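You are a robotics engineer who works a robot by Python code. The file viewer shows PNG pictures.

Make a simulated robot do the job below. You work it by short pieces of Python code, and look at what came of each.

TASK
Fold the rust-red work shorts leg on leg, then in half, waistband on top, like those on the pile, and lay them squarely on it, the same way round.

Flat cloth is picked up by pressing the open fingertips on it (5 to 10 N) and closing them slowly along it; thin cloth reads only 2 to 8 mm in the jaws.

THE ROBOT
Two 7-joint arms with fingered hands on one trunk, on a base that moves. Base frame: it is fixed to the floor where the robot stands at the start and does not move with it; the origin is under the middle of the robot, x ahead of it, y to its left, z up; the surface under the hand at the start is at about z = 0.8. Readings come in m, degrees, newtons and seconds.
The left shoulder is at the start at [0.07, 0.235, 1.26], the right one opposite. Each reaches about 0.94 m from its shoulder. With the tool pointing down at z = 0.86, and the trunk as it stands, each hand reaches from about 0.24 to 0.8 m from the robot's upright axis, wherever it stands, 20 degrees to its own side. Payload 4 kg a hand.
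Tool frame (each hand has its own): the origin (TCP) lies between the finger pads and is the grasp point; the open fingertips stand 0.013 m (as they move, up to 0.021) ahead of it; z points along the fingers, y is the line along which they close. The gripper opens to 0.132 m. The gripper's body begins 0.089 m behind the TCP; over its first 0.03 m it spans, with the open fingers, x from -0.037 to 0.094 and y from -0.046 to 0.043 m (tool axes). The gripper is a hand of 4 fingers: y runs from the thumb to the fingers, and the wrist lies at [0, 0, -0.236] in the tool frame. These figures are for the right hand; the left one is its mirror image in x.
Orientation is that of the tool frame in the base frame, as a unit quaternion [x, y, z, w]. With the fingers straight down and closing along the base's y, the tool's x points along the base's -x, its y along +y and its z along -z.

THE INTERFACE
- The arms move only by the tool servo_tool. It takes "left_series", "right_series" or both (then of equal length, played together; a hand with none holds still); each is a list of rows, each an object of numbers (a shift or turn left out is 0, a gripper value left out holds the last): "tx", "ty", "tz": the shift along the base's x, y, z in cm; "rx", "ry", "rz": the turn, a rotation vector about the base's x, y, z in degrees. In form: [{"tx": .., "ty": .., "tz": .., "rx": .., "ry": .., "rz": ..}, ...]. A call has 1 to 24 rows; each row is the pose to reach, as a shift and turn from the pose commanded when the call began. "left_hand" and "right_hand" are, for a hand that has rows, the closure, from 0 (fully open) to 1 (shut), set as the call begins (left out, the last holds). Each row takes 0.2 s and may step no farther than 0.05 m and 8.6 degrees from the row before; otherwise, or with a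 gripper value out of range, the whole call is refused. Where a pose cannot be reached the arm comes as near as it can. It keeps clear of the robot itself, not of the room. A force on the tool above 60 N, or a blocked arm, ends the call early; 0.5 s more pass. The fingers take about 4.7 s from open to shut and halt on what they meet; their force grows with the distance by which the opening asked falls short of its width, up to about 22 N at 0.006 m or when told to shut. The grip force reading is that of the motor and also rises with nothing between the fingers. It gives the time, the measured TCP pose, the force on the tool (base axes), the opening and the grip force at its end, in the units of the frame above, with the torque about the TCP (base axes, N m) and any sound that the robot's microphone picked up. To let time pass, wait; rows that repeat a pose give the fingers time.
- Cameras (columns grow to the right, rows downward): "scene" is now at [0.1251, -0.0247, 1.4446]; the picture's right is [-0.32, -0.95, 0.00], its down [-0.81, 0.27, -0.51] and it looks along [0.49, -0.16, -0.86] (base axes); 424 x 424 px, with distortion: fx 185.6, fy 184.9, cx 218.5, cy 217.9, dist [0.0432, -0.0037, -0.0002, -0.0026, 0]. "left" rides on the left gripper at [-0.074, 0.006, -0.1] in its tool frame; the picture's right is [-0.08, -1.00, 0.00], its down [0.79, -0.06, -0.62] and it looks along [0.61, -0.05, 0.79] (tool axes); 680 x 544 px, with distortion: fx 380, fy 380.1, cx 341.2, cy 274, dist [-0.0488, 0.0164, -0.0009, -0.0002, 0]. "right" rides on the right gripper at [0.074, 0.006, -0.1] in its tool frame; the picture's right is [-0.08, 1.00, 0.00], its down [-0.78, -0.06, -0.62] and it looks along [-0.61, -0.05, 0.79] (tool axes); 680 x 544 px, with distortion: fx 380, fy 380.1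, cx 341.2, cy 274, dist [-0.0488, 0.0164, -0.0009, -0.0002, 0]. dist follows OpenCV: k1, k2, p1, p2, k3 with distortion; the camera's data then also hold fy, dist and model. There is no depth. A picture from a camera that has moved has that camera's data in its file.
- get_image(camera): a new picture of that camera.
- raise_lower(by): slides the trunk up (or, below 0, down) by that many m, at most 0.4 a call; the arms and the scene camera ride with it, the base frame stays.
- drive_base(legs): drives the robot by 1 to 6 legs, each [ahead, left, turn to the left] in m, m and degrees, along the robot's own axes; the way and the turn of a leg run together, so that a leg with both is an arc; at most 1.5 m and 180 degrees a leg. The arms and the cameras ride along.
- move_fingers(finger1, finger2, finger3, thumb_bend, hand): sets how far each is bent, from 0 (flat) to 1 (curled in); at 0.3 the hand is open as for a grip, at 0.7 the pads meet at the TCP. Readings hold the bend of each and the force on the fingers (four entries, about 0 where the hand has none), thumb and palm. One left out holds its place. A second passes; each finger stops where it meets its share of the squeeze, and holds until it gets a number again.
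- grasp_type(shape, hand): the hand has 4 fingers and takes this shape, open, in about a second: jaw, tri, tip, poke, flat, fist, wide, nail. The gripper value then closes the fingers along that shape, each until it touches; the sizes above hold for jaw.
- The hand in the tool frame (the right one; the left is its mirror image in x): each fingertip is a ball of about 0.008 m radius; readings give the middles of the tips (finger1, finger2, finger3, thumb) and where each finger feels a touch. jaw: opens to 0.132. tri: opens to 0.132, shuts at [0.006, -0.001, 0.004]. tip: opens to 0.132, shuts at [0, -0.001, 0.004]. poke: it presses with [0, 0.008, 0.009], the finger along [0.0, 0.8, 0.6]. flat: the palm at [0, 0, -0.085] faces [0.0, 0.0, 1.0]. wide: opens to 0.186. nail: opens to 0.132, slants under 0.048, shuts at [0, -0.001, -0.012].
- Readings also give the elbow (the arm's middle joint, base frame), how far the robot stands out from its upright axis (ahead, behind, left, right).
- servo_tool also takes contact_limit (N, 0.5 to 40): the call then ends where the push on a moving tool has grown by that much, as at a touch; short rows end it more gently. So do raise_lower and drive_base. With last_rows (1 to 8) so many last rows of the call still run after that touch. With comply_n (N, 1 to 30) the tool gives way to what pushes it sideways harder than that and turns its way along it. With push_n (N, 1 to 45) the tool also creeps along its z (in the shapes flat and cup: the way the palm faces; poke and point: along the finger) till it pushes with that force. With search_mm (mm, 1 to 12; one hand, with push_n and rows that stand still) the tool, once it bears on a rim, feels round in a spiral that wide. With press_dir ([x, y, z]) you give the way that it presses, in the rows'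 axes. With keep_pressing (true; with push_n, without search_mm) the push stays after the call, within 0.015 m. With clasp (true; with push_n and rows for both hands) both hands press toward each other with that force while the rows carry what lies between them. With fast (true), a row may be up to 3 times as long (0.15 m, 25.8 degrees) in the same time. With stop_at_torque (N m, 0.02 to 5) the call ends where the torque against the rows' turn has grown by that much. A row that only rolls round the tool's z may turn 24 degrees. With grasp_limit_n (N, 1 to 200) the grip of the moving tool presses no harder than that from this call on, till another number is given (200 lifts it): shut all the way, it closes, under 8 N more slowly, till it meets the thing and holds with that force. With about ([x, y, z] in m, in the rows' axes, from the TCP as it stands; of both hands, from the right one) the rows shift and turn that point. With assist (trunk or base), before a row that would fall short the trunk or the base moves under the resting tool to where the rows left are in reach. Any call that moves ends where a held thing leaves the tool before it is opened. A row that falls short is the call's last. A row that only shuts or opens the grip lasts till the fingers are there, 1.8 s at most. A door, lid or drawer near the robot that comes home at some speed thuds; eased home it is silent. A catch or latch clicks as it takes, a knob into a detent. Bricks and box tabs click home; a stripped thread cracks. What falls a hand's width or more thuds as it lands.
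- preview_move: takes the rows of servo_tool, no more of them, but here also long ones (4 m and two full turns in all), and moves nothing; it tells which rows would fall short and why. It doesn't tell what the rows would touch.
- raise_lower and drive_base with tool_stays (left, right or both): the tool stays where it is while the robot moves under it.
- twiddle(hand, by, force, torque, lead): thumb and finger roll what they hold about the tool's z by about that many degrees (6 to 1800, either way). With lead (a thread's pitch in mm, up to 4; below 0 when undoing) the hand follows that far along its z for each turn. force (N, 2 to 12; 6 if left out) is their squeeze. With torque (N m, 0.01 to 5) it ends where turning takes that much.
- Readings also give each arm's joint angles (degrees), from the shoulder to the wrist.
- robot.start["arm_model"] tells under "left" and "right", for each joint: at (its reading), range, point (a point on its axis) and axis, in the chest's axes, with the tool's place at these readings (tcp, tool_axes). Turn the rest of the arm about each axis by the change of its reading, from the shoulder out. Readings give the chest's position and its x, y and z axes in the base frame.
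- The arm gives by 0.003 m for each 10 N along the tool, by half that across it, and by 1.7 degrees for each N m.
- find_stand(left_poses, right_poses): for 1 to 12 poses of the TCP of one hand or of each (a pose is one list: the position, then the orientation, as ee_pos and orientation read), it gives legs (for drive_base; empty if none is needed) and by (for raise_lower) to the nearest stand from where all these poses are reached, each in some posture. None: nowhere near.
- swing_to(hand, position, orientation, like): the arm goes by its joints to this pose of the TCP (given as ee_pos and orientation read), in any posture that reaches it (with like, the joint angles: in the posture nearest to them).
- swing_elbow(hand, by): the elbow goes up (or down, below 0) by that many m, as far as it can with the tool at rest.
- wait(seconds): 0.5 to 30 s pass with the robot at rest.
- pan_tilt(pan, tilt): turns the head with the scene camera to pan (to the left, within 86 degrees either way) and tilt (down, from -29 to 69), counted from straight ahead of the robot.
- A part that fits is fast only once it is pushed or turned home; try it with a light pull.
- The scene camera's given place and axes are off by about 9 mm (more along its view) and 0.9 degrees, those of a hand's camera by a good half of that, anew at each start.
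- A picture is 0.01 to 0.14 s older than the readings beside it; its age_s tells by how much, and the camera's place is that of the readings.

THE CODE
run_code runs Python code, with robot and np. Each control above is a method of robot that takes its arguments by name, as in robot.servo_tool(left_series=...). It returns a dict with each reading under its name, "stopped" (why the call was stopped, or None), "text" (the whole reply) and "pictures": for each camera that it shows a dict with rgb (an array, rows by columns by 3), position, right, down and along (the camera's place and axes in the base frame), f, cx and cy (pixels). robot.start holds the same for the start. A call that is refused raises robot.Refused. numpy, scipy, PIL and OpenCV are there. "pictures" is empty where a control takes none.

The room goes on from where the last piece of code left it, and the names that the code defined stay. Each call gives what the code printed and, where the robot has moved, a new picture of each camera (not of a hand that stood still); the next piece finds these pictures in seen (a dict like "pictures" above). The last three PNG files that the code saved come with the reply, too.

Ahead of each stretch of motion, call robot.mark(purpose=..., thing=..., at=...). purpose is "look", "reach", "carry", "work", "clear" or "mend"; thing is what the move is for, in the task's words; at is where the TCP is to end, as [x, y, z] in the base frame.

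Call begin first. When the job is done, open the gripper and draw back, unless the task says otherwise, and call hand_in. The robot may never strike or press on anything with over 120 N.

Request:
begin()

```text
The code runs in /workdir/runs/start0.
clock: 0.0
left_ee_pos: [0.4015, 0.0965, 1.0925]
left_orientation: [0.0, 1.0, -0.003, 0.003]
left_wrist_force: [0.0, 0.0, 0.0]
left_wrist_torque: [0.0, 0.0, 0.0]
left_grip_width: 0.1319
left_grasp_force: 0.0
left_shape: jaw
left_bend: [0.3, 0.3, 0.3, 0.3]
left_finger forces: [0.0, 0.0, 0.0, 0.0, 0.1, 0.0]
left_fingertips: [[-0.0233, 0.0739, 0.0048], [-0.0002, 0.0744, 0.0045], [0.0224, 0.0742, 0.0053], [0.0005, -0.0759, 0.005]]
left_joint angles: [130.5, 28.8, -107.2, 126.4, -71.0, 29.4, -82.5]
left_elbow: [0.319, 0.376, 1.4602]
right_ee_pos: [0.4658, -0.3058, 1.0675]
right_orientation: [0.001, 1.0, 0.0, -0.002]
right_wrist_force: [0.0, 0.0, 0.0]
right_wrist_torque: [0.0, 0.0, 0.0]
right_grip_width: 0.1319
right_grasp_force: 0.1
right_shape: jaw
right_bend: [0.3, 0.3, 0.3, 0.3]
right_finger forces: [0.0, 0.0, 0.1, 0.0, 0.0, 0.1]
right_fingertips: [[0.0223, 0.0744, 0.0054], [-0.0005, 0.0737, 0.0051], [-0.0227, 0.074, 0.0045], [-0.0001, -0.0753, 0.0038]]
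right_joint angles: [-36.3, 132.5, 40.6, 117.6, -69.8, 27.0, 59.8]
right_elbow: [0.237, -0.4781, 1.4482]
trunk travel left (down, up): [-0.74, 0.2]
robot x, y, heading: [-0.0039, -0.002, -0.2]
stands out: [0.52, 0.29, 0.45, 0.56]
chest position: [0.0039, -0.0009, 1.2603]
chest axes: [[1.0, 0.0, -0.0031], [0.0, 1.0, 0.0007], [0.0031, -0.0007, 1.0]]
head pan, tilt: [-18.5, 58.9]
at 0 s; pictures: scene, right, left
```

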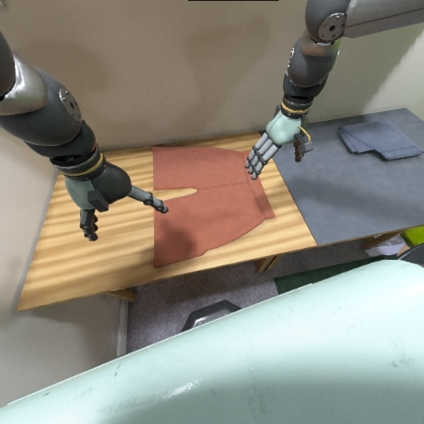

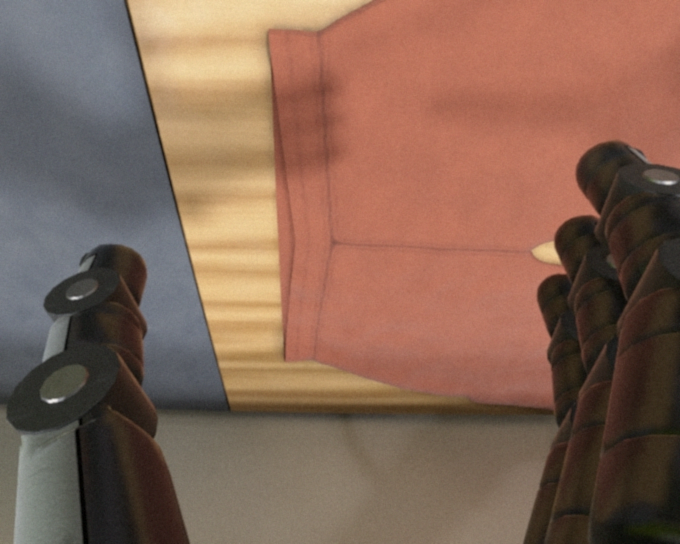

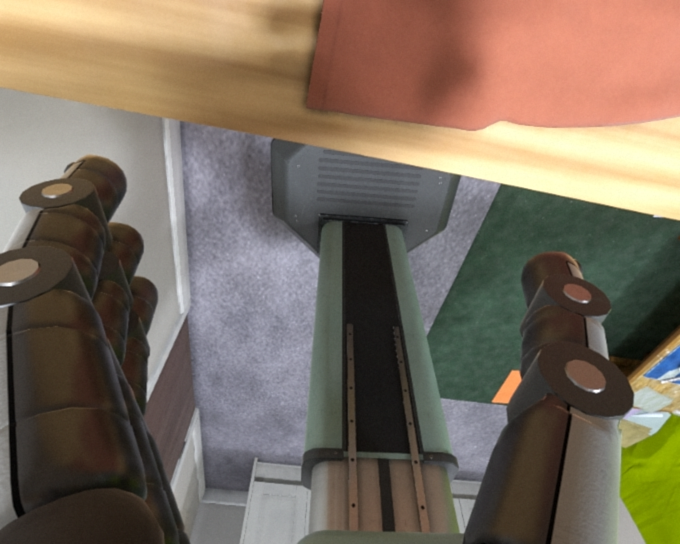

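```python
import numpy as np, cv2
from PIL import Image
print(robot.start.keys())
P=robot.start['pictures']
for k,v in P.items():
    print(k,{a:(b if a!='rgb' else b.shape) for a,b in v.items()})
im=P['scene']['rgb']
Image.fromarray(im).resize((1272,1272),Image.LANCZOS).save('scene0.png')
Image.fromarray(im[90:190,320:424]).resize((1040,1000),Image.BICUBIC).save('pile0.png')
print(robot.start['arm_model'])
```

```text
dict_keys(['stopped', 'text', 'clock', 'left_ee_pos', 'left_orientation', 'left_wrist_force', 'left_wrist_torque', 'left_grip_width', 'left_grasp_force', 'left_shape', 'left_bend', 'left_finger forces', 'left_fingertips', 'left_joint angles', 'left_elbow', 'right_ee_pos', 'right_orientation', 'right_wrist_force', 'right_wrist_torque', 'right_grip_width', 'right_grasp_force', 'right_shape', 'right_bend', 'right_finger forces', 'right_fingertips', 'right_joint angles', 'right_elbow', 'trunk travel left (down, up)', 'robot x, y, heading', 'stands out', 'chest position', 'chest axes', 'head pan, tilt', 'pictures', 'arm_model'])
scene {'position': array([ 0.1251, -0.0247,  1.4446]), 'right': array([-3.177e-01, -9.482e-01,  4.000e-04]), 'down': array([-0.8139,  0.2725, -0.5131]), 'along': array([ 0.4864, -0.1633, -0.8583]), 'f': 185.6, 'cx': 218.5, 'cy': 217.9, 'fy': 184.9, 'dist': array([ 0.0432, -0.0037, -0.0002, -0.0026,  0.    ]), 'model': 'radial', 'age_s': 0.049, 'rgb': (424, 424, 3)}
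right {'position': array([ 0.3925, -0.3002,  1.168 ]), 'right': array([7.880e-02, 9.969e-01, 5.000e-04]), 'down': array([ 0.7867, -0.0626,  0.6143]), 'along': array([ 0.6124, -0.048 , -0.7891]), 'f': 380.0, 'cx': 341.2, 'cy': 274.0, 'fy': 380.1, 'dist': array([-0.0488,  0.0164, -0.0009, -0.0002,  0.    ]), 'model': 'radial', 'age_s': 0.036, 'rgb': (544, 680, 3)}
left {'position': array([0.4736, 0.1025, 1.194 ]), 'right': array([ 0.0781, -0.9969,  0.005 ]), 'down': array([-0.7898, -0.0588,  0.6105]), 'along': array([-0.6083, -0.0517, -0.792 ]), 'f': 380.0, 'cx': 341.2, 'cy': 274.0, 'fy': 380.1, 'dist': array([-0.0488,  0.0164, -0.0009, -0.0002,  0.    ]), 'model': 'radial', 'age_s': 0.028, 'rgb': (544, 680, 3)}
{'left': {'at': [130.46, 28.75, -107.16, 126.42, -70.96, 29.45, -82.5], 'range': [[-66.0, 170.0], [-23.0, 147.0], [-147.0, 147.0], [2.0, 144.0], [-84.0, 84.0], [-115.0, 115.0], [-172.0, 172.0]], 'point': [[0.0661, 0.1631, 0.0004], [0.0661, 0.2364, 0.0003], [0.1354, 0.2865, 0.0598], [0.3142, 0.3773, 0.2009], [0.3523, 0.1049, 0.1389], [0.3915, 0.0995, 0.0712], [0.3923, 0.0992, 0.0162]], 'axis': [[0.0, -1.0, 0.0007], [-0.6513, 0.0005, 0.7589], [-0.6653, -0.4814, -0.5706], [0.5145, 0.2582, -0.8177], [-0.8565, 0.11, -0.5042], [0.1298, 0.9915, -0.0042], [-0.0139, 0.006, 0.9999]], 'slides': [False, False, False, False, False, False, False], 'tcp': [0.3948, 0.0981, -0.1651], 'tool_axes': [[-0.9999, -0.0009, -0.0139], [-0.0008, 1.0, -0.006], [0.0139, -0.006, -0.9999]]}, 'right': {'at': [-36.31, 132.55, 40.6, 117.58, -69.79, 27.0, 59.78], 'range': [[-66.0, 170.0], [-23.0, 147.0], [-147.0, 147.0], [2.0, 144.0], [-84.0, 84.0], [-115.0, 115.0], [-172.0, 172.0]], 'point': [[0.0661, -0.1614, 0.0006], [0.0661, -0.2347, 0.0006], [0.1076, -0.3114, 0.0576], [0.2327, -0.4766, 0.1886],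 [0.4276, -0.2859, 0.117], [0.4585, -0.304, 0.0472], [0.4587, -0.304, -0.0078]], 'axis': [[0.0, -1.0, 0.0007], [-0.8077, 0.0004, 0.5896], [0.3987, -0.7363, 0.5467], [-0.1959, 0.514, 0.8351], [0.7681, -0.449, 0.4565], [0.5044, 0.8635, 0.0005], [0.0027, -0.001, -1.0]], 'slides': [False, False, False, False, False, False, False], 'tcp': [0.4592, -0.3042, -0.1892], 'tool_axes': [[-1.0, 0.0013, -0.0027], [0.0013, 1.0, -0.001], [0.0027, -0.001, -1.0]]}}
at 0 s; pictures: scene0.png, pile0.png
```

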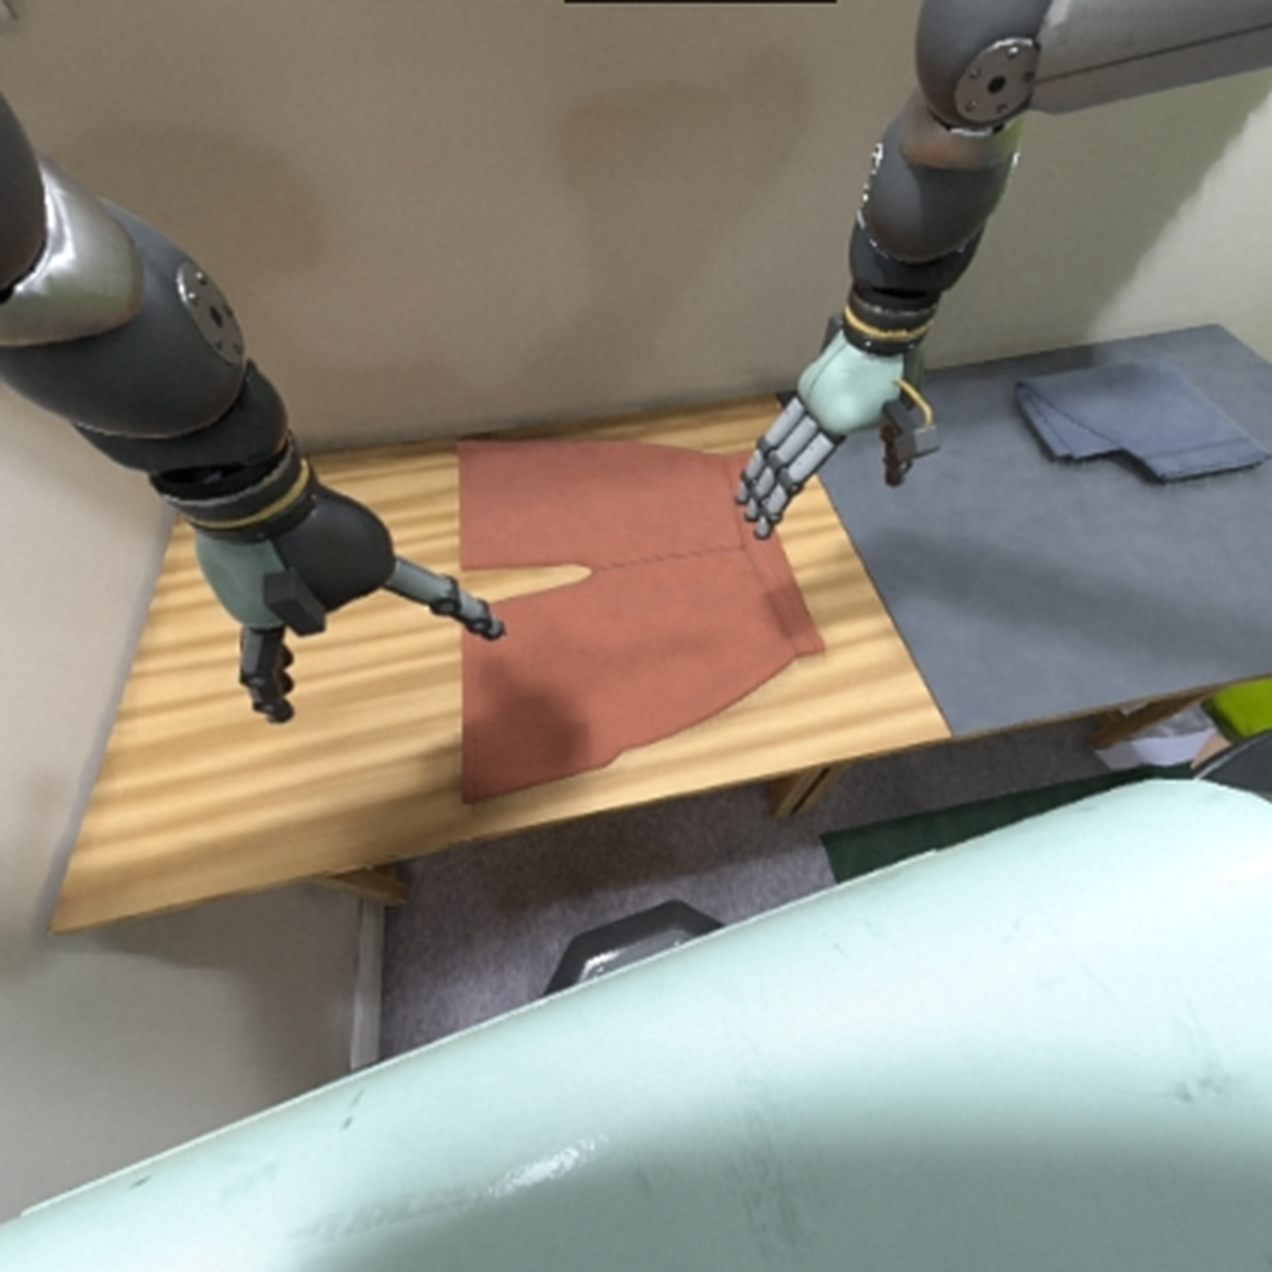

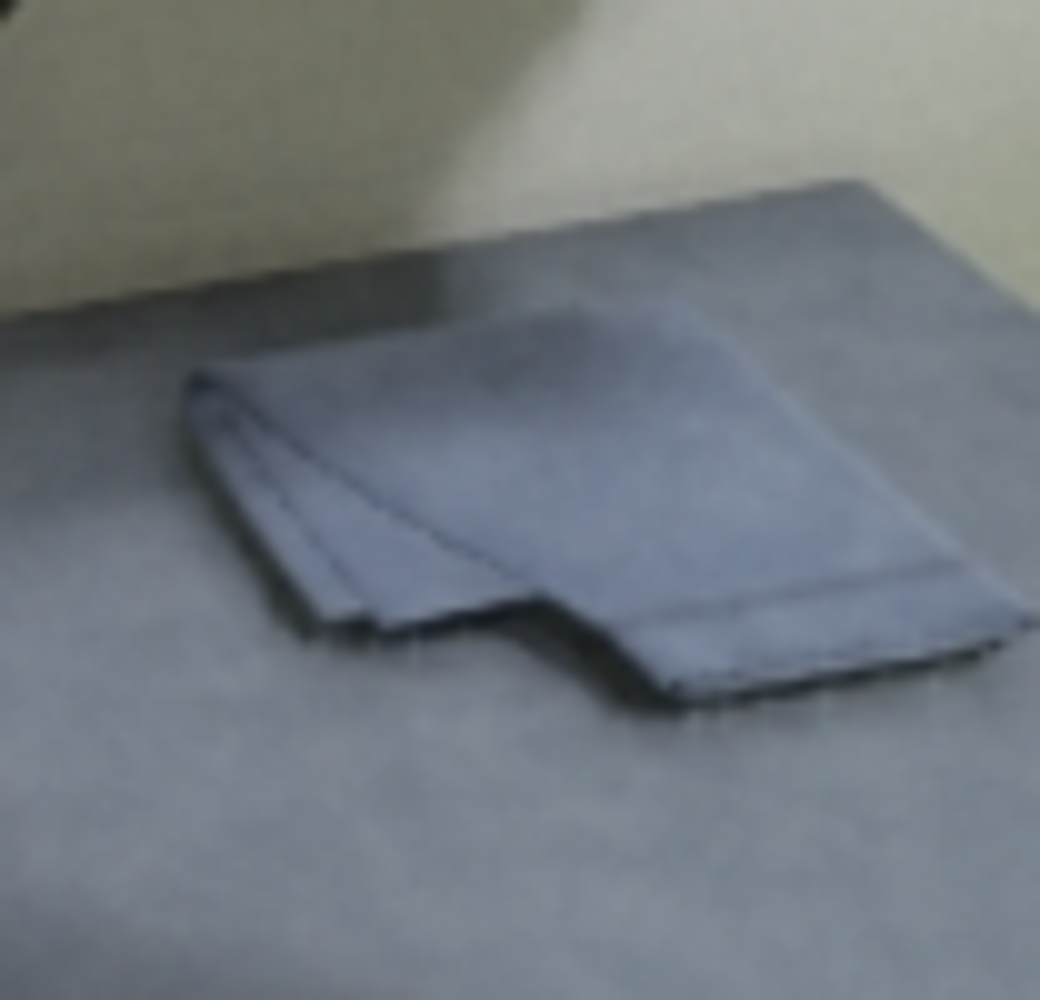

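```python
from PIL import ImageDraw
def proj(c,pts):
    pts=np.asarray(pts,float)
    d=pts-np.asarray(c['position'])
    X=d@np.asarray(c['right']);Y=d@np.asarray(c['down']);Z=d@np.asarray(c['along'])
    x=X/Z;y=Y/Z;k1,k2,p1,p2,k3=c['dist']
    r2=x*x+y*y
    g=1+k1*r2+k2*r2*r2+k3*r2**3
    xd=x*g+2*p1*x*y+p2*(r2+2*x*x); yd=y*g+p1*(r2+2*y*y)+2*p2*x*y
    u=c['f']*xd+c['cx'];v=c['fy']*yd+c['cy']
    bad=(Z<=0.01)|(r2>4.5)
    u=np.where(bad,-1e4,u);v=np.where(bad,-1e4,v)
    return np.stack([u,v],-1)
def ray(c,u,v):
    K=np.array([[c['f'],0,c['cx']],[0,c['fy'],c['cy']],[0,0,1.]])
    x,y=cv2.undistortPointsIter(np.array([[[u,v]]],float),K,np.asarray(c['dist'],float),None,None,(3,100,1e-9))[0,0]
    d=x*np.asarray(c['right'])+y*np.asarray(c['down'])+np.asarray(c['along'])
    return d/np.linalg.norm(d)
def hit(c,u,v,z=0.8):
    d=ray(c,u,v);p=np.asarray(c['position']);return p+d*(z-p[2])/d[2]
def tri(obs):
    A=np.zeros((3,3));b=np.zeros(3)
    for c,u,v in obs:
        d=ray(c,u,v);M=np.eye(3)-np.outer(d,d);A+=M;b+=M@np.asarray(c['position'])
    p=np.linalg.solve(A,b)
    return p,[np.round(proj(c,p)-[u,v],1) for c,u,v in obs]
def ortho(c,xr,yr,z=0.8,res=0.001,name=None,grid=0.05,marks=()):
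    xs=np.arange(xr[1],xr[0],-res);ys=np.arange(yr[1],yr[0],-res)
    X,Y=np.meshgrid(xs,ys,indexing='ij')
    uv=proj(c,np.stack([X,Y,np.full_like(X,z)],-1)).astype(np.float32)
    o=cv2.remap(np.ascontiguousarray(c['rgb']),uv[...,0],uv[...,1],cv2.INTER_CUBIC)
    raw=o.copy()
    if name:
        I=Image.fromarray(o);D=ImageDraw.Draw(I,'RGBA')
        if grid:
            for x in np.arange(np.ceil(xr[0]/grid)*grid,xr[1],grid):
                r=(xr[1]-x)/res;D.line([(0,r),(o.shape[1],r)],fill=(255,255,255,60));D.text((2,r),'%.2f'%x,fill=(255,255,0,255))
            for y in np.arange(np.ceil(yr[0]/grid)*grid,yr[1],grid):
                q=(yr[1]-y)/res;D.line([(q,0),(q,o.shape[0])],fill=(255,255,255,60));D.text((q,2),'%.2f'%y,fill=(255,255,0,255))
        for m in marks:
            r=(xr[1]-m[0])/res;q=(yr[1]-m[1])/res;D.ellipse([q-3,r-3,q+3,r+3],outline=(0,255,0,255))
        I.save(name)
    return raw
S0=P['scene'];R0=P['right'];L0=P['left']
ortho(S0,(0.1,1.1),(-1.4,0.5),res=0.0015,name='o_s.png',grid=0.1)
ortho(R0,(0.2,1.0),(-0.6,0.3),res=0.001,name='o_r.png')
for nm,s,r in [('waist near',(824/3-.33,651/3-.33),(268,30)),('crotch',(592/3-.33,571/3-.33),(531,252)),('seam',(744/3-.33,547/3-.33),(334,242))]:
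    print(nm,tri([(S0,*s),(R0,*r)]))
print(tri([(S0,464/3-.33,802/3-.33),(L0,307,106)]))
```

```text
waist near (array([ 0.41849465, -0.36000933,  0.80980805]), [array([0.4, 0.1]), array([1.6, 1.3])])
crotch (array([ 0.65290687, -0.10170143,  0.80978023]), [array([-0.2, -0.5]), array([-0.4, -2.1])])
seam (array([ 0.61778007, -0.32621059,  0.81767153]), [array([-0.2, -0.3]), array([-0.4, -1.2])])
(array([0.37455704, 0.12724125, 0.79421657]), [array([ 0.1, -0. ]), array([-0.3,  0.1])])
at 0 s; pictures: o_s.png, o_r.png
```

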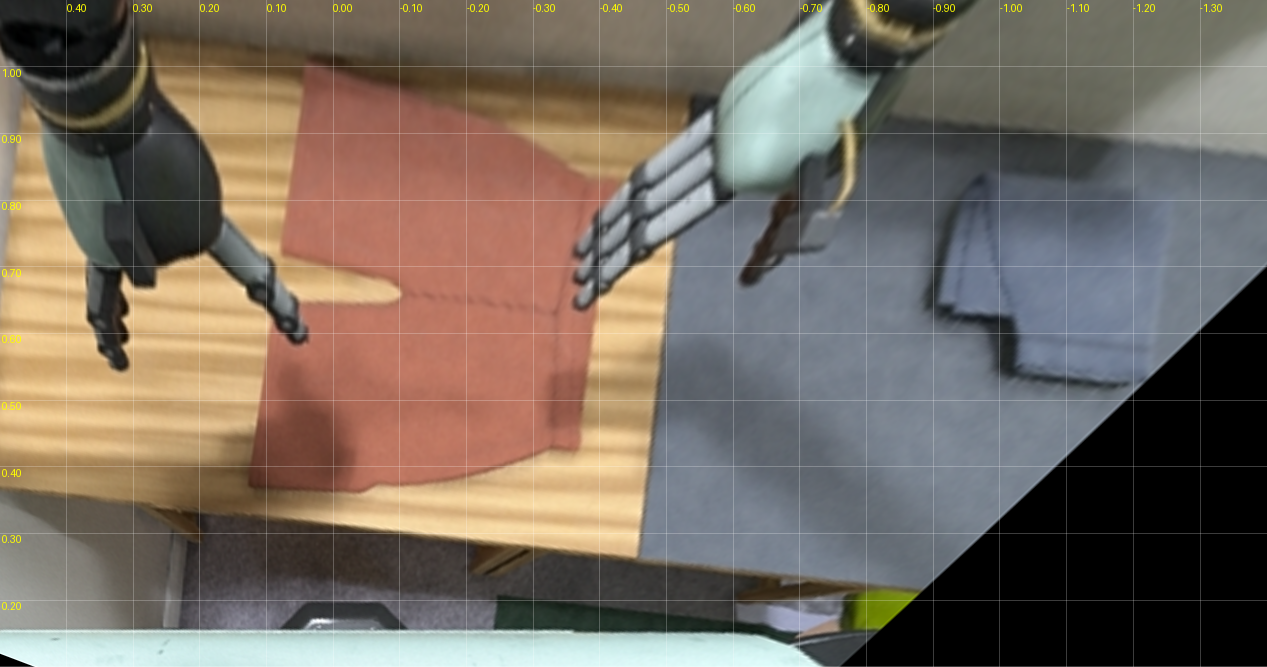

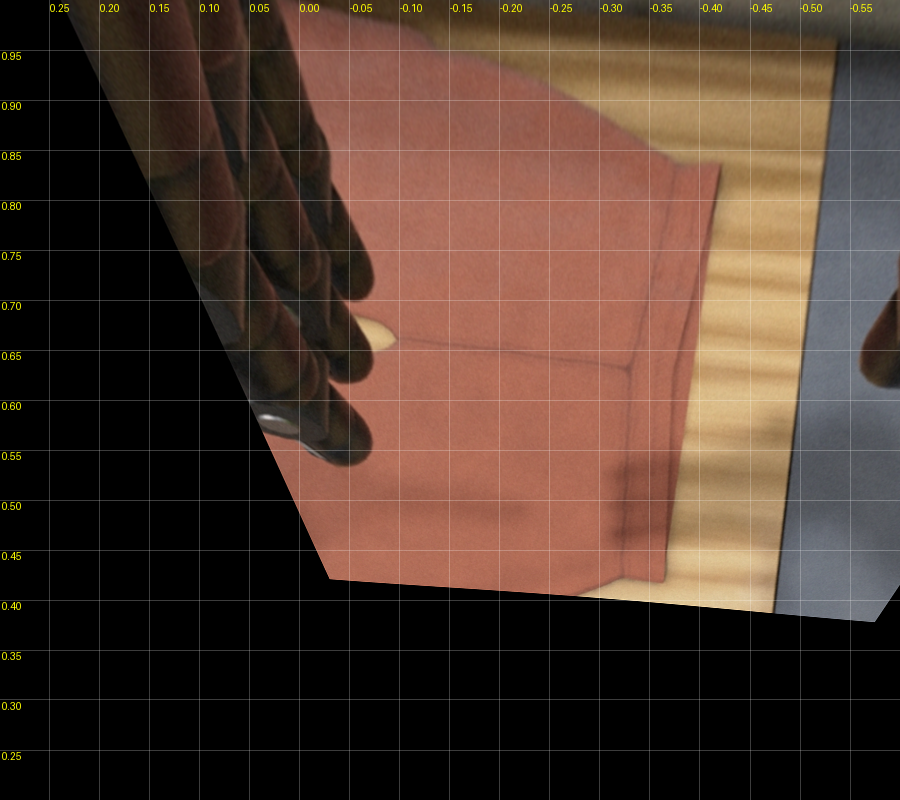

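```python
def grab(cam,n=6):
    acc=[];c=None
    for i in range(n):
        r=robot.get_image(camera=cam)
        c=r['pictures'][cam] if 'pictures' in r else r
        acc.append(c['rgb'].astype(float))
    c=dict(c);c['rgb']=np.clip(np.mean(acc,0),0,255).astype(np.uint8);return c
S0=grab('scene',10)
def zoom(c,box,name,s=8,gain=True):
    a=c['rgb'][box[1]:box[3],box[0]:box[2]].astype(float)
    if gain:
        lo,hi=np.percentile(a,0.5),np.percentile(a,99.5);a=np.clip((a-lo)/(hi-lo)*255,0,255)
    Image.fromarray(a.astype(np.uint8)).resize(((box[2]-box[0])*s,(box[3]-box[1])*s),Image.LANCZOS).save(name)
zoom(S0,(330,110,424,170),'pile0.png',12)
ortho(S0,(0.4,0.95),(-1.35,-0.8),z=0.82,res=0.0006,name='o_p.png')
ortho(S0,(0.25,1.1),(-0.55,0.3),z=0.805,res=0.001,name='o_s.png')
```

```text
at 0 s; pictures: pile0.png, o_p.png, o_s.png
```

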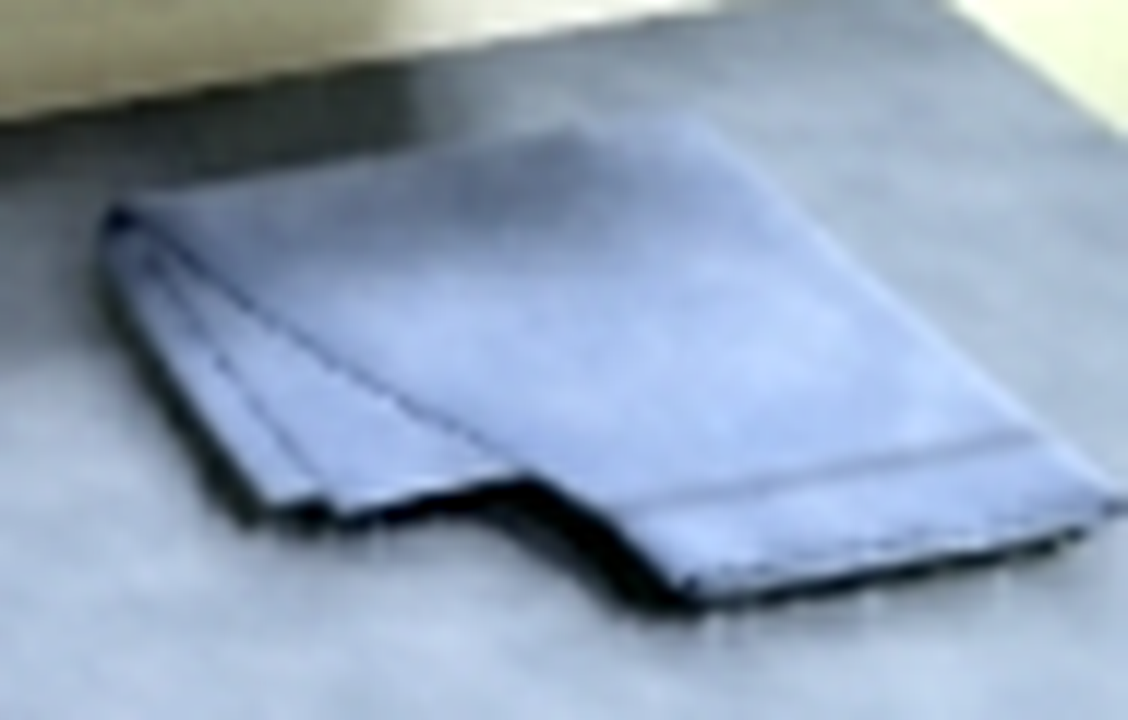

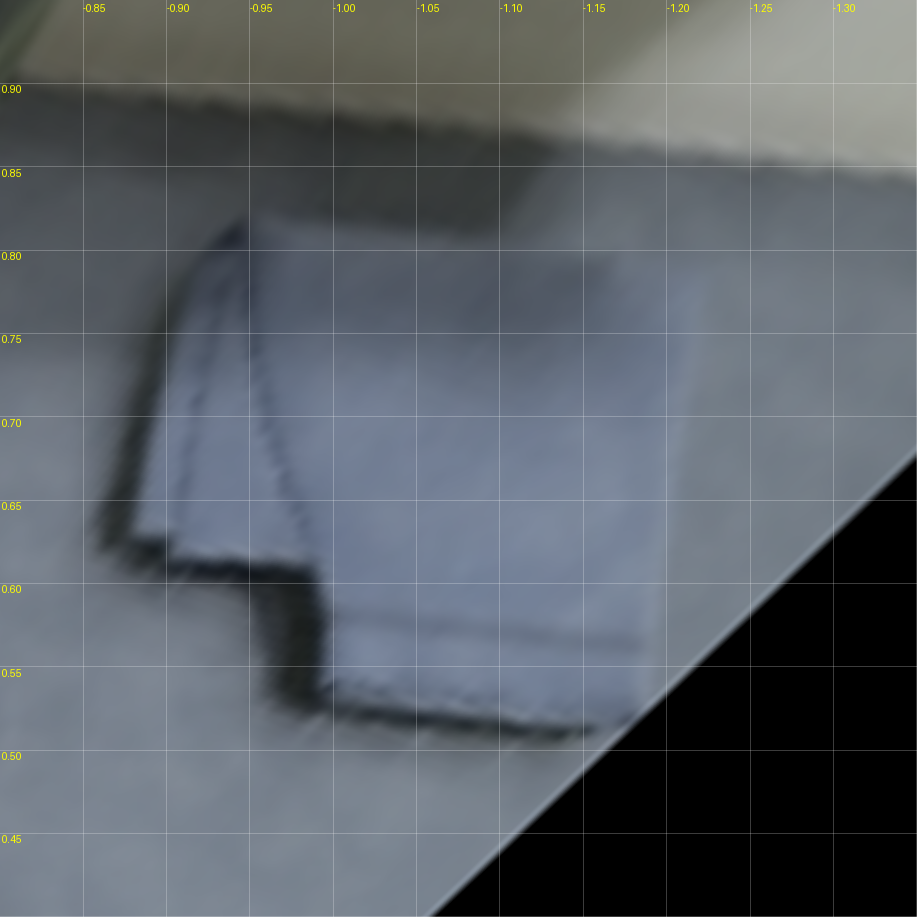

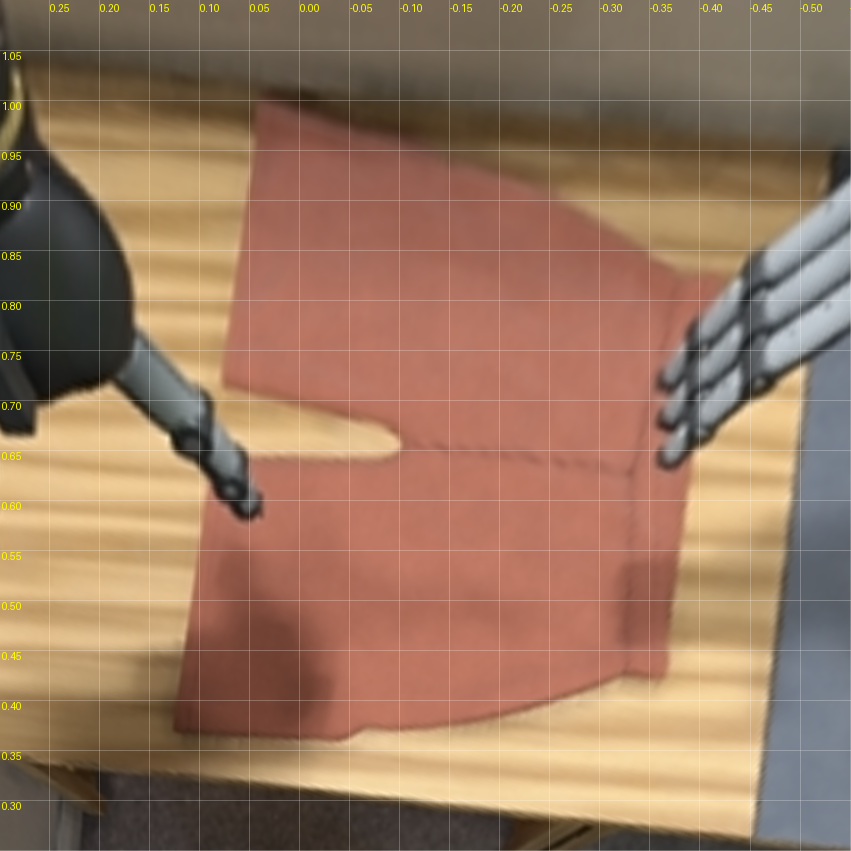

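```python
L0=grab('left',5);R0=grab('right',5)
ortho(L0,(-1.2,1.0),(-1.8,0.8),z=0.0,res=0.0025,name='fl_l.png',grid=0.2)
ortho(S0,(-0.4,1.4),(-2.2,0.8),z=0.0,res=0.0025,name='fl_s.png',grid=0.2)
zoom(L0,(440,180,680,544),'zl.png',3,gain=False)
for u,v in [(307,106),(480,129),(0,88),(680,220)]:print(hit(L0,u,v,0.803).round(3))
for u,v in [(268,30),(286,360),(531,252),(334,242),(230,410),(130,0),(550,414)]:print(hit(R0,u,v,0.803).round(3))
from scipy.spatial.transform import Rotation as Rot
from scipy.optimize import least_squares
AM=robot.start['arm_model']
def fk(side,q,pts=False):
    m=AM[side];R=np.eye(3);t=np.zeros(3);PP=[]
    for i in range(7):
        a=np.array(m['axis'][i]);a=a/np.linalg.norm(a);p=np.array(m['point'][i])
        PP.append(R@p+t)
        Ri=Rot.from_rotvec(a*np.radians(q[i]-m['at'][i])).as_matrix()
        t=R@(p-Ri@p)+t;R=R@Ri
    pos=R@np.array(m['tcp'])+t;O=R@np.array(m['tool_axes']).T
    return (pos,O,np.array(PP)) if pts else (pos,O)
for s in('left','right'):print(fk(s,AM[s]['at'],True))
```

```text
[0.377 0.126 0.803]
[ 0.369 -0.049  0.803]
[0.374 0.422 0.803]
[ 0.286 -0.326  0.803]
[ 0.418 -0.362  0.803]
[ 0.831 -0.417  0.803]
[ 0.661 -0.097  0.803]
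[ 0.629 -0.327  0.803]
[ 0.955 -0.535  0.803]
[ 0.388 -0.468  0.803]
[1.016 0.019 0.803]
(array([ 0.3948,  0.0981, -0.1651]), array([[-9.999e-01, -8.000e-04,  1.390e-02],
       [-9.000e-04,  1.000e+00, -6.000e-03],
       [-1.390e-02, -6.000e-03, -9.999e-01]]), array([[6.610e-02, 1.631e-01, 4.000e-04],
       [6.610e-02, 2.364e-01, 3.000e-04],
       [1.354e-01, 2.865e-01, 5.980e-02],
       [3.142e-01, 3.773e-01, 2.009e-01],
       [3.523e-01, 1.049e-01, 1.389e-01],
       [3.915e-01, 9.950e-02, 7.120e-02],
       [3.923e-01, 9.920e-02, 1.620e-02]]))
(array([ 0.4592, -0.3042, -0.1892]), array([[-1.    ,  0.0013,  0.0027],
       [ 0.0013,  1.    , -0.001 ],
       [-0.0027, -0.001 , -1.    ]]), array([[ 0.0661, -0.1614,  0.0006],
       [ 0.0661, -0.2347,  0.0006],
       [ 0.1076, -0.3114,  0.0576],
       [ 0.2327, -0.4766,  0.1886],
       [ 0.4276, -0.2859,  0.117 ],
       [ 0.4585, -0.304 ,  0.0472],
       [ 0.4587, -0.304 , -0.0078]]))
at 0 s; pictures: fl_l.png, fl_s.png, zl.png
```

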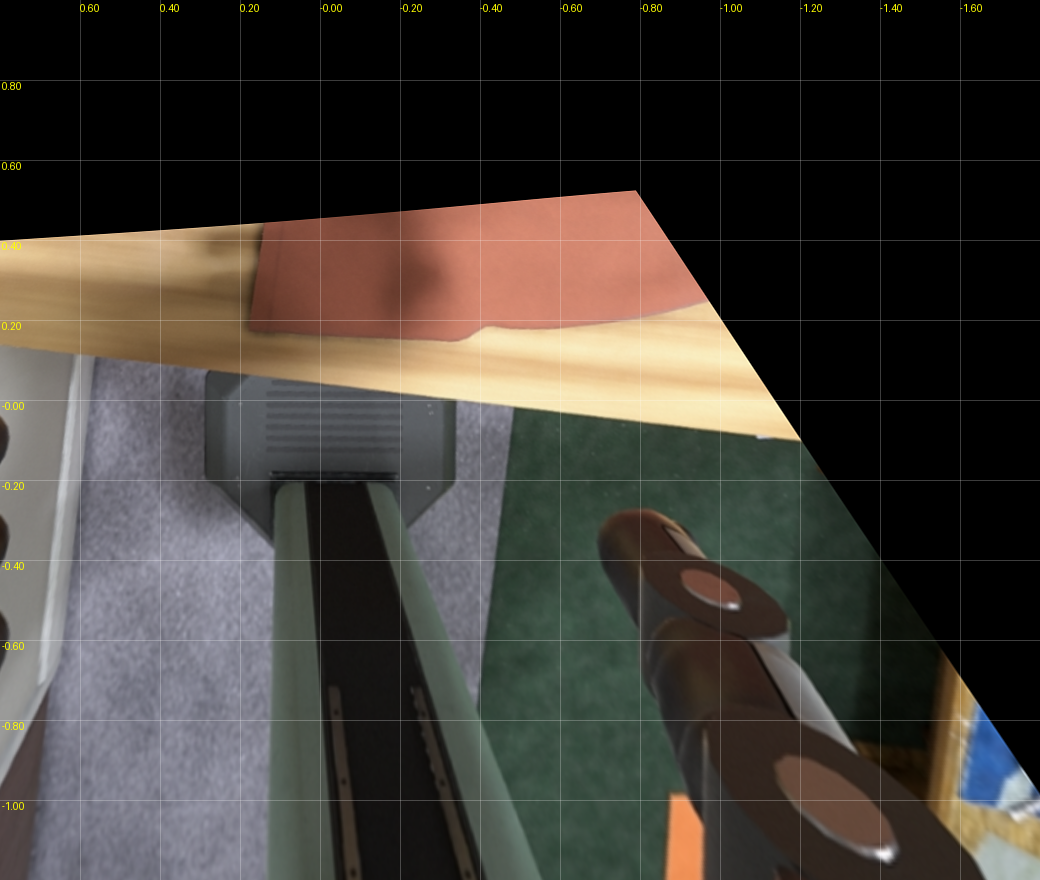

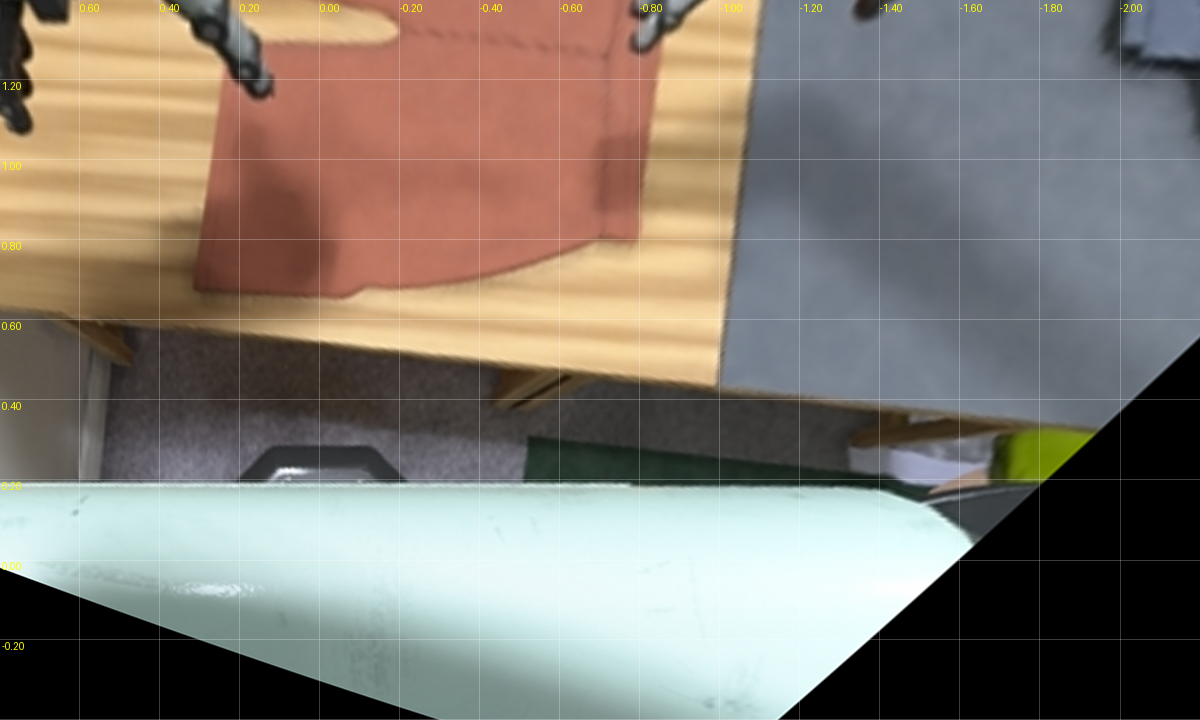

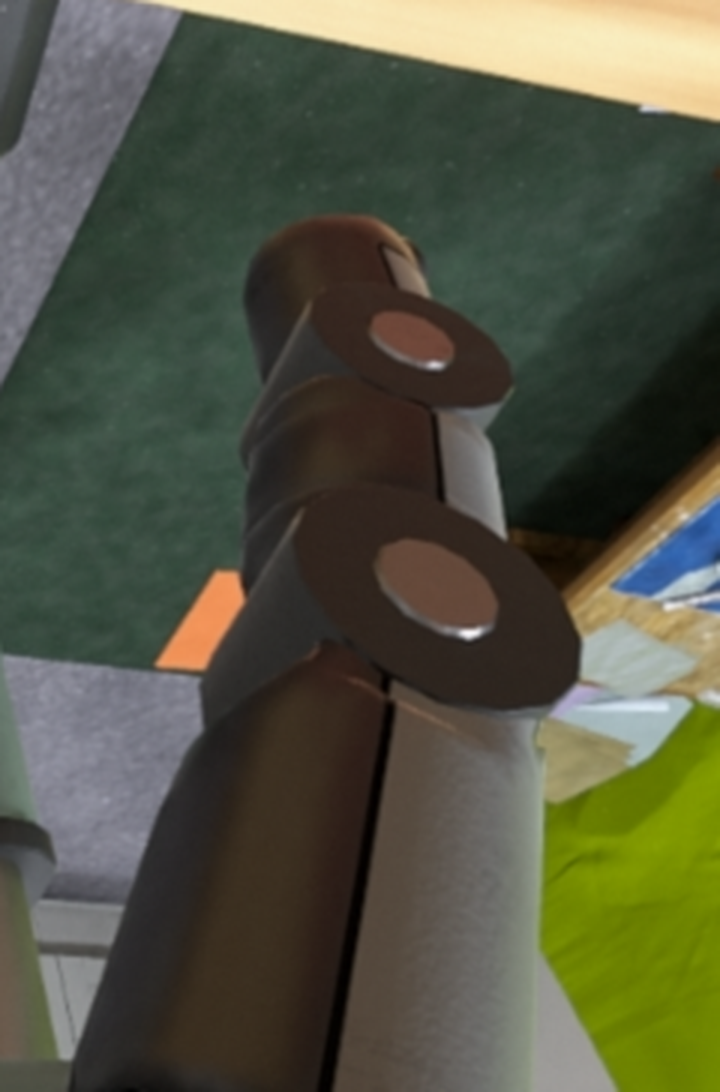

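```python
TH=np.radians(-7.5)
U=np.array([np.cos(TH),np.sin(TH),0]);V=np.array([-np.sin(TH),np.cos(TH),0]);Z=np.array([0,0,1.])
O0=np.array([0.6245,-0.3895,0])
def W(u,v,z):return O0+u*U+v*V+z*Z
def UV(p):d=np.array([p[0],p[1],0])-O0;return np.array([d@U,d@V])
def ori(ydir,tilt=0,axis=None):
    y=np.array(ydir,float);y/=np.linalg.norm(y);z=-Z;R=np.stack([np.cross(y,z),y,z],1)
    if tilt:R=Rot.from_rotvec(np.array(axis)*np.radians(tilt)).as_matrix()@R
    return R
def ik(side,p,R,base,q0,cz=1.2603,w=0.02):
    Rb=Rot.from_euler('z',base[2],degrees=True).as_matrix();c=np.array([base[0]+0.006,base[1],cz])
    pl=Rb.T@(p-c);Rl=Rb.T@R
    rg=np.array(AM[side]['range']);mid=rg.mean(1);half=(rg[:,1]-rg[:,0])/2
    def f(q):
        a,b=fk(side,q)
        return np.r_[(a-pl)*100,Rot.from_matrix(b@Rl.T).as_rotvec()*20,w*((q-mid)/half)**3*3,w*0.01*(q-q0)]
    s=least_squares(f,np.clip(q0,rg[:,0]+.1,rg[:,1]-.1),bounds=(rg[:,0],rg[:,1]))
    a,b,PP=fk(side,s.x,True)
    return s.x,np.linalg.norm(a-pl),np.degrees(Rot.from_matrix(b@Rl.T).magnitude()),(Rb@PP.T).T+c
def chain(side,poses,base,cz=1.2603,q=None,show=True):
    q=np.array(AM[side]['at']) if q is None else q
    for p,R in poses:
        q,e,ea,PP=ik(side,p,R,base,q,cz)
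        if show:print(side,p.round(3),q.round(0),'err %.3f %.1f'%(e,ea),'elb',PP[3].round(2))
    return q
for base,cz in [((0.2,-0.12,-7.5),1.26),((0.2,-0.12,-7.5),1.36),((0.22,-0.1,-15),1.3)]:
    print(base,cz)
    chain('left',[(W(.15,.43,.95),ori(-V*0.7-U*0.7)*1 if 0 else ori(V-U)),(W(.271,.43,.82),ori(-U)),(W(0,.43,1.05),ori(-U,15,-V)),(W(-.235,.43,.84),ori(-U,30,-V))],base,cz)
    chain('right',[(W(.1,.045,.95),ori(V-U)),(W(.166,.045,.82),ori(-U)),(W(0,.045,.95),ori(-U,15,-V)),(W(-.13,.045,.84),ori(-U,30,-V))],base,cz)
q=lambda R:list(Rot.from_matrix(R).as_quat())
print(robot.find_stand(left_poses=[list(W(.271,.43,.82))+q(ori(-U)),list(W(-.235,.43,.84))+q(ori(-U,30,-V))],right_poses=[list(W(.166,.045,.82))+q(ori(-U)),list(W(-.13,.045,.84))+q(ori(-U,30,-V))]))
```

```text
(0.2, -0.12, -7.5) 1.26
left [0.829 0.017 0.95 ] [ 110.   27. -125.   83.  -67.   20.  -80.] err 0.000 0.0 elb [0.63 0.2  1.35]
left [0.949 0.001 0.82 ] [  83.   -1. -147.   20.  -53.   48.  -48.] err 0.003 1.2 elb [0.64 0.04 1.19]
left [0.681 0.037 1.05 ] [ 132.   47. -121.  134.  -70.    6.   -7.] err 0.000 0.0 elb [0.53 0.31 1.42]
left [0.448 0.067 0.84 ] [  16.   53.  -88.  144.  -84. -110.   -7.] err 0.038 7.9 elb [0.4  0.35 1.04]
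right [ 0.73  -0.358  0.95 ] [-66. 147.  55. 102. -60.  14.  23.] err 0.013 5.1 elb [ 0.5  -0.56  1.37]
right [ 0.795 -0.367  0.82 ] [-66. 147.  33. 101. -28.   7. -24.] err 0.075 16.7 elb [ 0.5  -0.57  1.36]
right [ 0.63  -0.345  0.95 ] [-59. 147.  50. 131. -57.  -9.   1.] err 0.000 0.0 elb [ 0.49 -0.56  1.4 ]
right [ 0.501 -0.328  0.84 ] [-66. 147.  17. 144. -15. -45. -21.] err 0.035 12.6 elb [ 0.5  -0.58  1.35]
(0.2, -0.12, -7.5) 1.36
left [0.829 0.017 0.95 ] [  95.   27. -119.   77.  -65.   11.  -84.] err 0.000 0.0 elb [0.64 0.2  1.37]
left [0.949 0.001 0.82 ] [  73.   -1. -147.   15.  -41.   41.  -43.] err 0.013 5.0 elb [0.62 0.04 1.23]
left [0.681 0.037 1.05 ] [ 114.   48. -121.  132.  -68.  -11.   -9.] err 0.000 0.0 elb [0.57 0.31 1.45]
left [0.448 0.067 0.84 ] [  58.   35. -138.  135.  -66.  -94.   14.] err 0.000 0.0 elb [0.56 0.26 1.18]
right [ 0.73  -0.358  0.95 ] [-66. 147.  38. 107. -38.   7.  24.] err 0.040 11.0 elb [ 0.5  -0.57  1.46]
right [ 0.795 -0.367  0.82 ] [-66. 147.  23. 105. -16.   2. -25.] err 0.145 19.1 elb [ 0.5  -0.58  1.46]
right [ 0.63  -0.345  0.95 ] [-66. 147.  36. 127. -39. -19. -10.] err 0.016 4.8 elb [ 0.5  -0.57  1.46]
right [ 0.501 -0.328  0.84 ] [-66. 147.   8. 140.  -3. -38. -31.] err 0.092 17.1 elb [ 0.49 -0.58  1.45]
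(0.22, -0.1, -15) 1.3
left [0.829 0.017 0.95 ] [ 106.   39. -123.   94.  -67.   11.  -74.] err 0.000 0.0 elb [0.67 0.23 1.36]
left [0.949 0.001 0.82 ] [  81.   15. -119.   34.  -64.   20.  -57.] err 0.000 0.0 elb [0.69 0.09 1.23]
left [0.681 0.037 1.05 ] [ 129.   54. -123.  143.  -73.   -2.    2.] err 0.000 0.0 elb [0.6  0.32 1.43]
left [0.448 0.067 0.84 ] [   1.   53.  -78.  144.  -84. -111.   -6.] err 0.010 2.1 elb [0.43 0.36 1.07]
right [ 0.73  -0.358  0.95 ] [-66. 147.  50. 107. -47.   9.  20.] err 0.036 12.0 elb [ 0.46 -0.58  1.41]
right [ 0.795 -0.367  0.82 ] [-66. 147.  32. 106. -22.   3. -30.] err 0.123 21.3 elb [ 0.46 -0.59  1.4 ]
right [ 0.63  -0.345  0.95 ] [-66. 147.  51. 128. -53. -13. -10.] err 0.008 3.0 elb [ 0.46 -0.58  1.41]
right [ 0.501 -0.328  0.84 ] [-66. 147.  13. 144.  -6. -44. -35.] err 0.055 12.7 elb [ 0.45 -0.59  1.39]
{'stopped': None, 'text': 'legs: [[0.225, -0.15, 0.0], [0.0, 0.0, -15.0]]\nby: 0.1', 'legs': [[0.225, -0.15, 0.0], [0.0, 0.0, -15.0]], 'by': 0.1, 'pictures': {}}
at 0 s; pictures: scene
```

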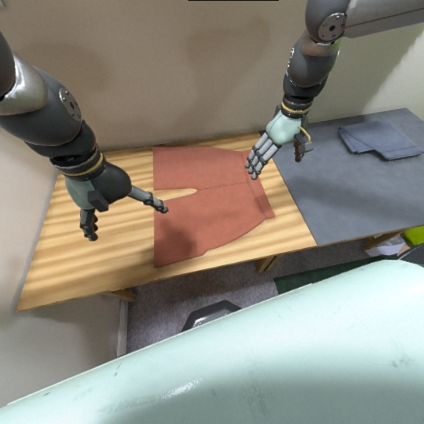

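```python
for base,cz in [((0.2,-0.1,-7.5),1.16),((0.2,-0.1,-7.5),1.10),((0.2,-0.05,-7.5),1.13)]:
    print(base,cz)
    chain('left',[(W(.15,.43,.95),ori(V-U)),(W(.271,.43,.82),ori(-U)),(W(0,.43,1.05),ori(-U,15,-V))],base,cz)
    chain('right',[(W(.1,.045,.95),ori(V-U)),(W(.166,.045,.82),ori(-U)),(W(0,.045,.95),ori(-U,15,-V)),(W(-.13,.045,.84),ori(-U,30,-V))],base,cz)
print('other branch')
for base,cz in [((0.22,-0.12,-10),1.26),((0.22,-0.12,-10),1.33)]:
    chain('right',[(W(.1,.045,.95),ori(V-U)),(W(.166,.045,.82),ori(-U)),(W(0,.045,.95),ori(-U,15,-V)),(W(-.13,.045,.84),ori(-U,30,-V))],base,cz,q=np.array([143,47,-139,117,-70,27,60.]))
def rowto(p0,R0_,p,R):
    d=(np.asarray(p)-p0)*100;r=np.degrees(Rot.from_matrix(R@R0_.T).as_rotvec())
    return dict(tx=float(d[0]),ty=float(d[1]),tz=float(d[2]),rx=float(r[0]),ry=float(r[1]),rz=float(r[2]))
st=robot.start
def pose(st,s):return np.array(st[s+'_ee_pos']),Rot.from_quat(st[s+'_orientation']).as_matrix()
def emu(st,side,poses,base,dz=0):
    Rb=Rot.from_euler('z',base[2],degrees=True).as_matrix();c=np.array([base[0],base[1],dz])
    p0,R0_=pose(st,side)
    return [rowto(p0,R0_,Rb.T@(p-c),Rb.T@R) for p,R in poses]
r=robot.preview_move(right_series=emu(st,'right',[(W(.1,.045,.95),ori(V-U)),(W(.166,.045,.82),ori(-U)),(W(0,.045,.95),ori(-U,15,-V)),(W(-.13,.045,.84),ori(-U,30,-V))],(0.2,-0.12,-7.5)))
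print(r['text'])
r=robot.preview_move(left_series=emu(st,'left',[(W(.15,.43,.95),ori(V-U)),(W(.271,.43,.82),ori(-U)),(W(0,.43,1.05),ori(-U,15,-V)),(W(-.235,.43,.84),ori(-U,30,-V))],(0.22,-0.1,-10)))
print(r['text'])
```

```text
(0.2, -0.1, -7.5) 1.16
left [0.829 0.017 0.95 ] [ 123.   22. -130.   83.  -68.   33.  -78.] err 0.000 0.0 elb [0.6  0.2  1.32]
left [0.949 0.001 0.82 ] [  94.   -2. -147.   25.  -62.   52.  -52.] err 0.000 0.2 elb [0.64 0.05 1.16]
left [0.681 0.037 1.05 ] [ 146.   42. -118.  129.  -72.   23.   -7.] err 0.000 0.0 elb [0.5  0.32 1.38]
right [ 0.73  -0.358  0.95 ] [-66. 147.  72.  95. -83.  20.  15.] err 0.002 0.8 elb [ 0.5  -0.54  1.28]
right [ 0.795 -0.367  0.82 ] [-66. 147.  47.  95. -49.  15. -28.] err 0.030 10.6 elb [ 0.5  -0.55  1.27]
right [ 0.63  -0.345  0.95 ] [-42. 142.  51. 133. -61.   8.  -2.] err 0.000 0.0 elb [ 0.42 -0.56  1.36]
right [ 0.501 -0.328  0.84 ] [-66. 147.  53. 144. -66. -20.  15.] err 0.053 14.9 elb [ 0.5  -0.55  1.27]
(0.2, -0.1, -7.5) 1.1
left [0.829 0.017 0.95 ] [ 130.   19. -133.   81.  -69.   41.  -80.] err 0.000 0.0 elb [0.58 0.18 1.3 ]
left [0.949 0.001 0.82 ] [ 100.   -2. -147.   27.  -67.   55.  -54.] err 0.001 0.3 elb [0.64 0.05 1.14]
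left [0.681 0.037 1.05 ] [ 153.   40. -119.  123.  -74.   32.  -12.] err 0.000 0.0 elb [0.47 0.31 1.35]
right [ 0.73  -0.358  0.95 ] [-58. 147.  70.  94. -84.  26.  14.] err 0.004 2.4 elb [ 0.48 -0.54  1.26]
right [ 0.795 -0.367  0.82 ] [-66. 147.  57.  91. -62.  18. -32.] err 0.020 8.2 elb [ 0.5  -0.54  1.21]
right [ 0.63  -0.345  0.95 ] [-34. 141.  53. 132. -63.  18.  -3.] err 0.000 0.0 elb [ 0.39 -0.56  1.33]
right [ 0.501 -0.328  0.84 ] [-66. 147.  73. 144. -83.  -1.  21.] err 0.055 17.9 elb [ 0.5  -0.54  1.22]
(0.2, -0.05, -7.5) 1.13
left [0.829 0.017 0.95 ] [ 125.   15. -130.   79.  -67.   39.  -75.] err 0.000 0.0 elb [0.6  0.2  1.31]
left [0.949 0.001 0.82 ] [  97.   -6. -147.   26.  -62.   54.  -47.] err 0.003 1.5 elb [0.64 0.08 1.15]
left [0.681 0.037 1.05 ] [ 147.   34. -116.  124.  -70.   28.   -3.] err 0.000 0.0 elb [0.5  0.32 1.38]
right [ 0.73  -0.358  0.95 ] [-54. 147.  56.  93. -76.  29.  10.] err 0.000 0.0 elb [ 0.47 -0.49  1.3 ]
right [ 0.795 -0.367  0.82 ] [-66. 147.  49.  87. -57.  20. -36.] err 0.016 6.3 elb [ 0.5  -0.5   1.24]
right [ 0.63  -0.345  0.95 ] [-32. 136.  44. 132. -61.  13. -11.] err 0.000 0.0 elb [ 0.37 -0.54  1.34]
right [ 0.501 -0.328  0.84 ] [-66. 125.  62. 144. -74. -11.  -5.] err 0.056 16.9 elb [ 0.41 -0.59  1.21]
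other branch
right [ 0.73  -0.358  0.95 ] [ 112.   25. -123.   99.  -64.   17.   24.] err 0.000 0.0 elb [ 0.53 -0.54  1.37]
right [ 0.795 -0.367  0.82 ] [  91.   18. -118.   70.  -64.   10.  -37.] err 0.000 0.0 elb [ 0.57 -0.5   1.25]
right [ 0.63  -0.345  0.95 ] [ 114.   35. -120.  133.  -66.  -11.    1.] err 0.000 0.0 elb [ 0.5  -0.58  1.37]
right [ 0.501 -0.328  0.84 ] [  93.  -11. -147.  144.  -84.  -56.   74.] err 0.013 1.4 elb [ 0.6  -0.34  1.25]
right [ 0.73  -0.358  0.95 ] [ 102.   25. -121.   95.  -63.    9.   21.] err 0.000 0.0 elb [ 0.55 -0.54  1.38]
right [ 0.795 -0.367  0.82 ] [  80.   15. -113.   60.  -63.    4.  -45.] err 0.000 0.0 elb [ 0.57 -0.48  1.26]
right [ 0.63  -0.345  0.95 ] [ 101.   35. -119.  128.  -65.  -22.   -3.] err 0.000 0.0 elb [ 0.51 -0.59  1.37]
right [ 0.501 -0.328  0.84 ] [  50.   48. -107.  136.  -51.  -81.  -30.] err 0.000 0.0 elb [ 0.4  -0.63  1.16]
right hand would fall short: row 1, 2, 3, 4 (row 1: joint 1, 2 at its end (1 is at the shoulder); short by 0.041 m and 9.0 degrees; the last pose is in reach with the trunk moved by 0.05 m; with assist the robot looks for a place from which the rows are in reach)
right fingertips at the last pose, as now bent (base frame): [[0.263, -0.189, 0.799], [0.263, -0.166, 0.8], [0.263, -0.143, 0.8], [0.392, -0.166, 0.875]]
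left hand would fall short: row 4 (row 4: joint 4, 5 at its end (1 is at the shoulder); short by 0.289 m and 15.0 degrees; the last pose is in reach with the trunk moved by 0.1 m; with assist the robot looks for a place from which the rows are in reach)
left fingertips at the last pose, as now bent (base frame): [[0.131, 0.226, 0.799], [0.132, 0.203, 0.799], [0.133, 0.18, 0.799], [0.262, 0.208, 0.875]]
at 0 s; pictures: scene
```

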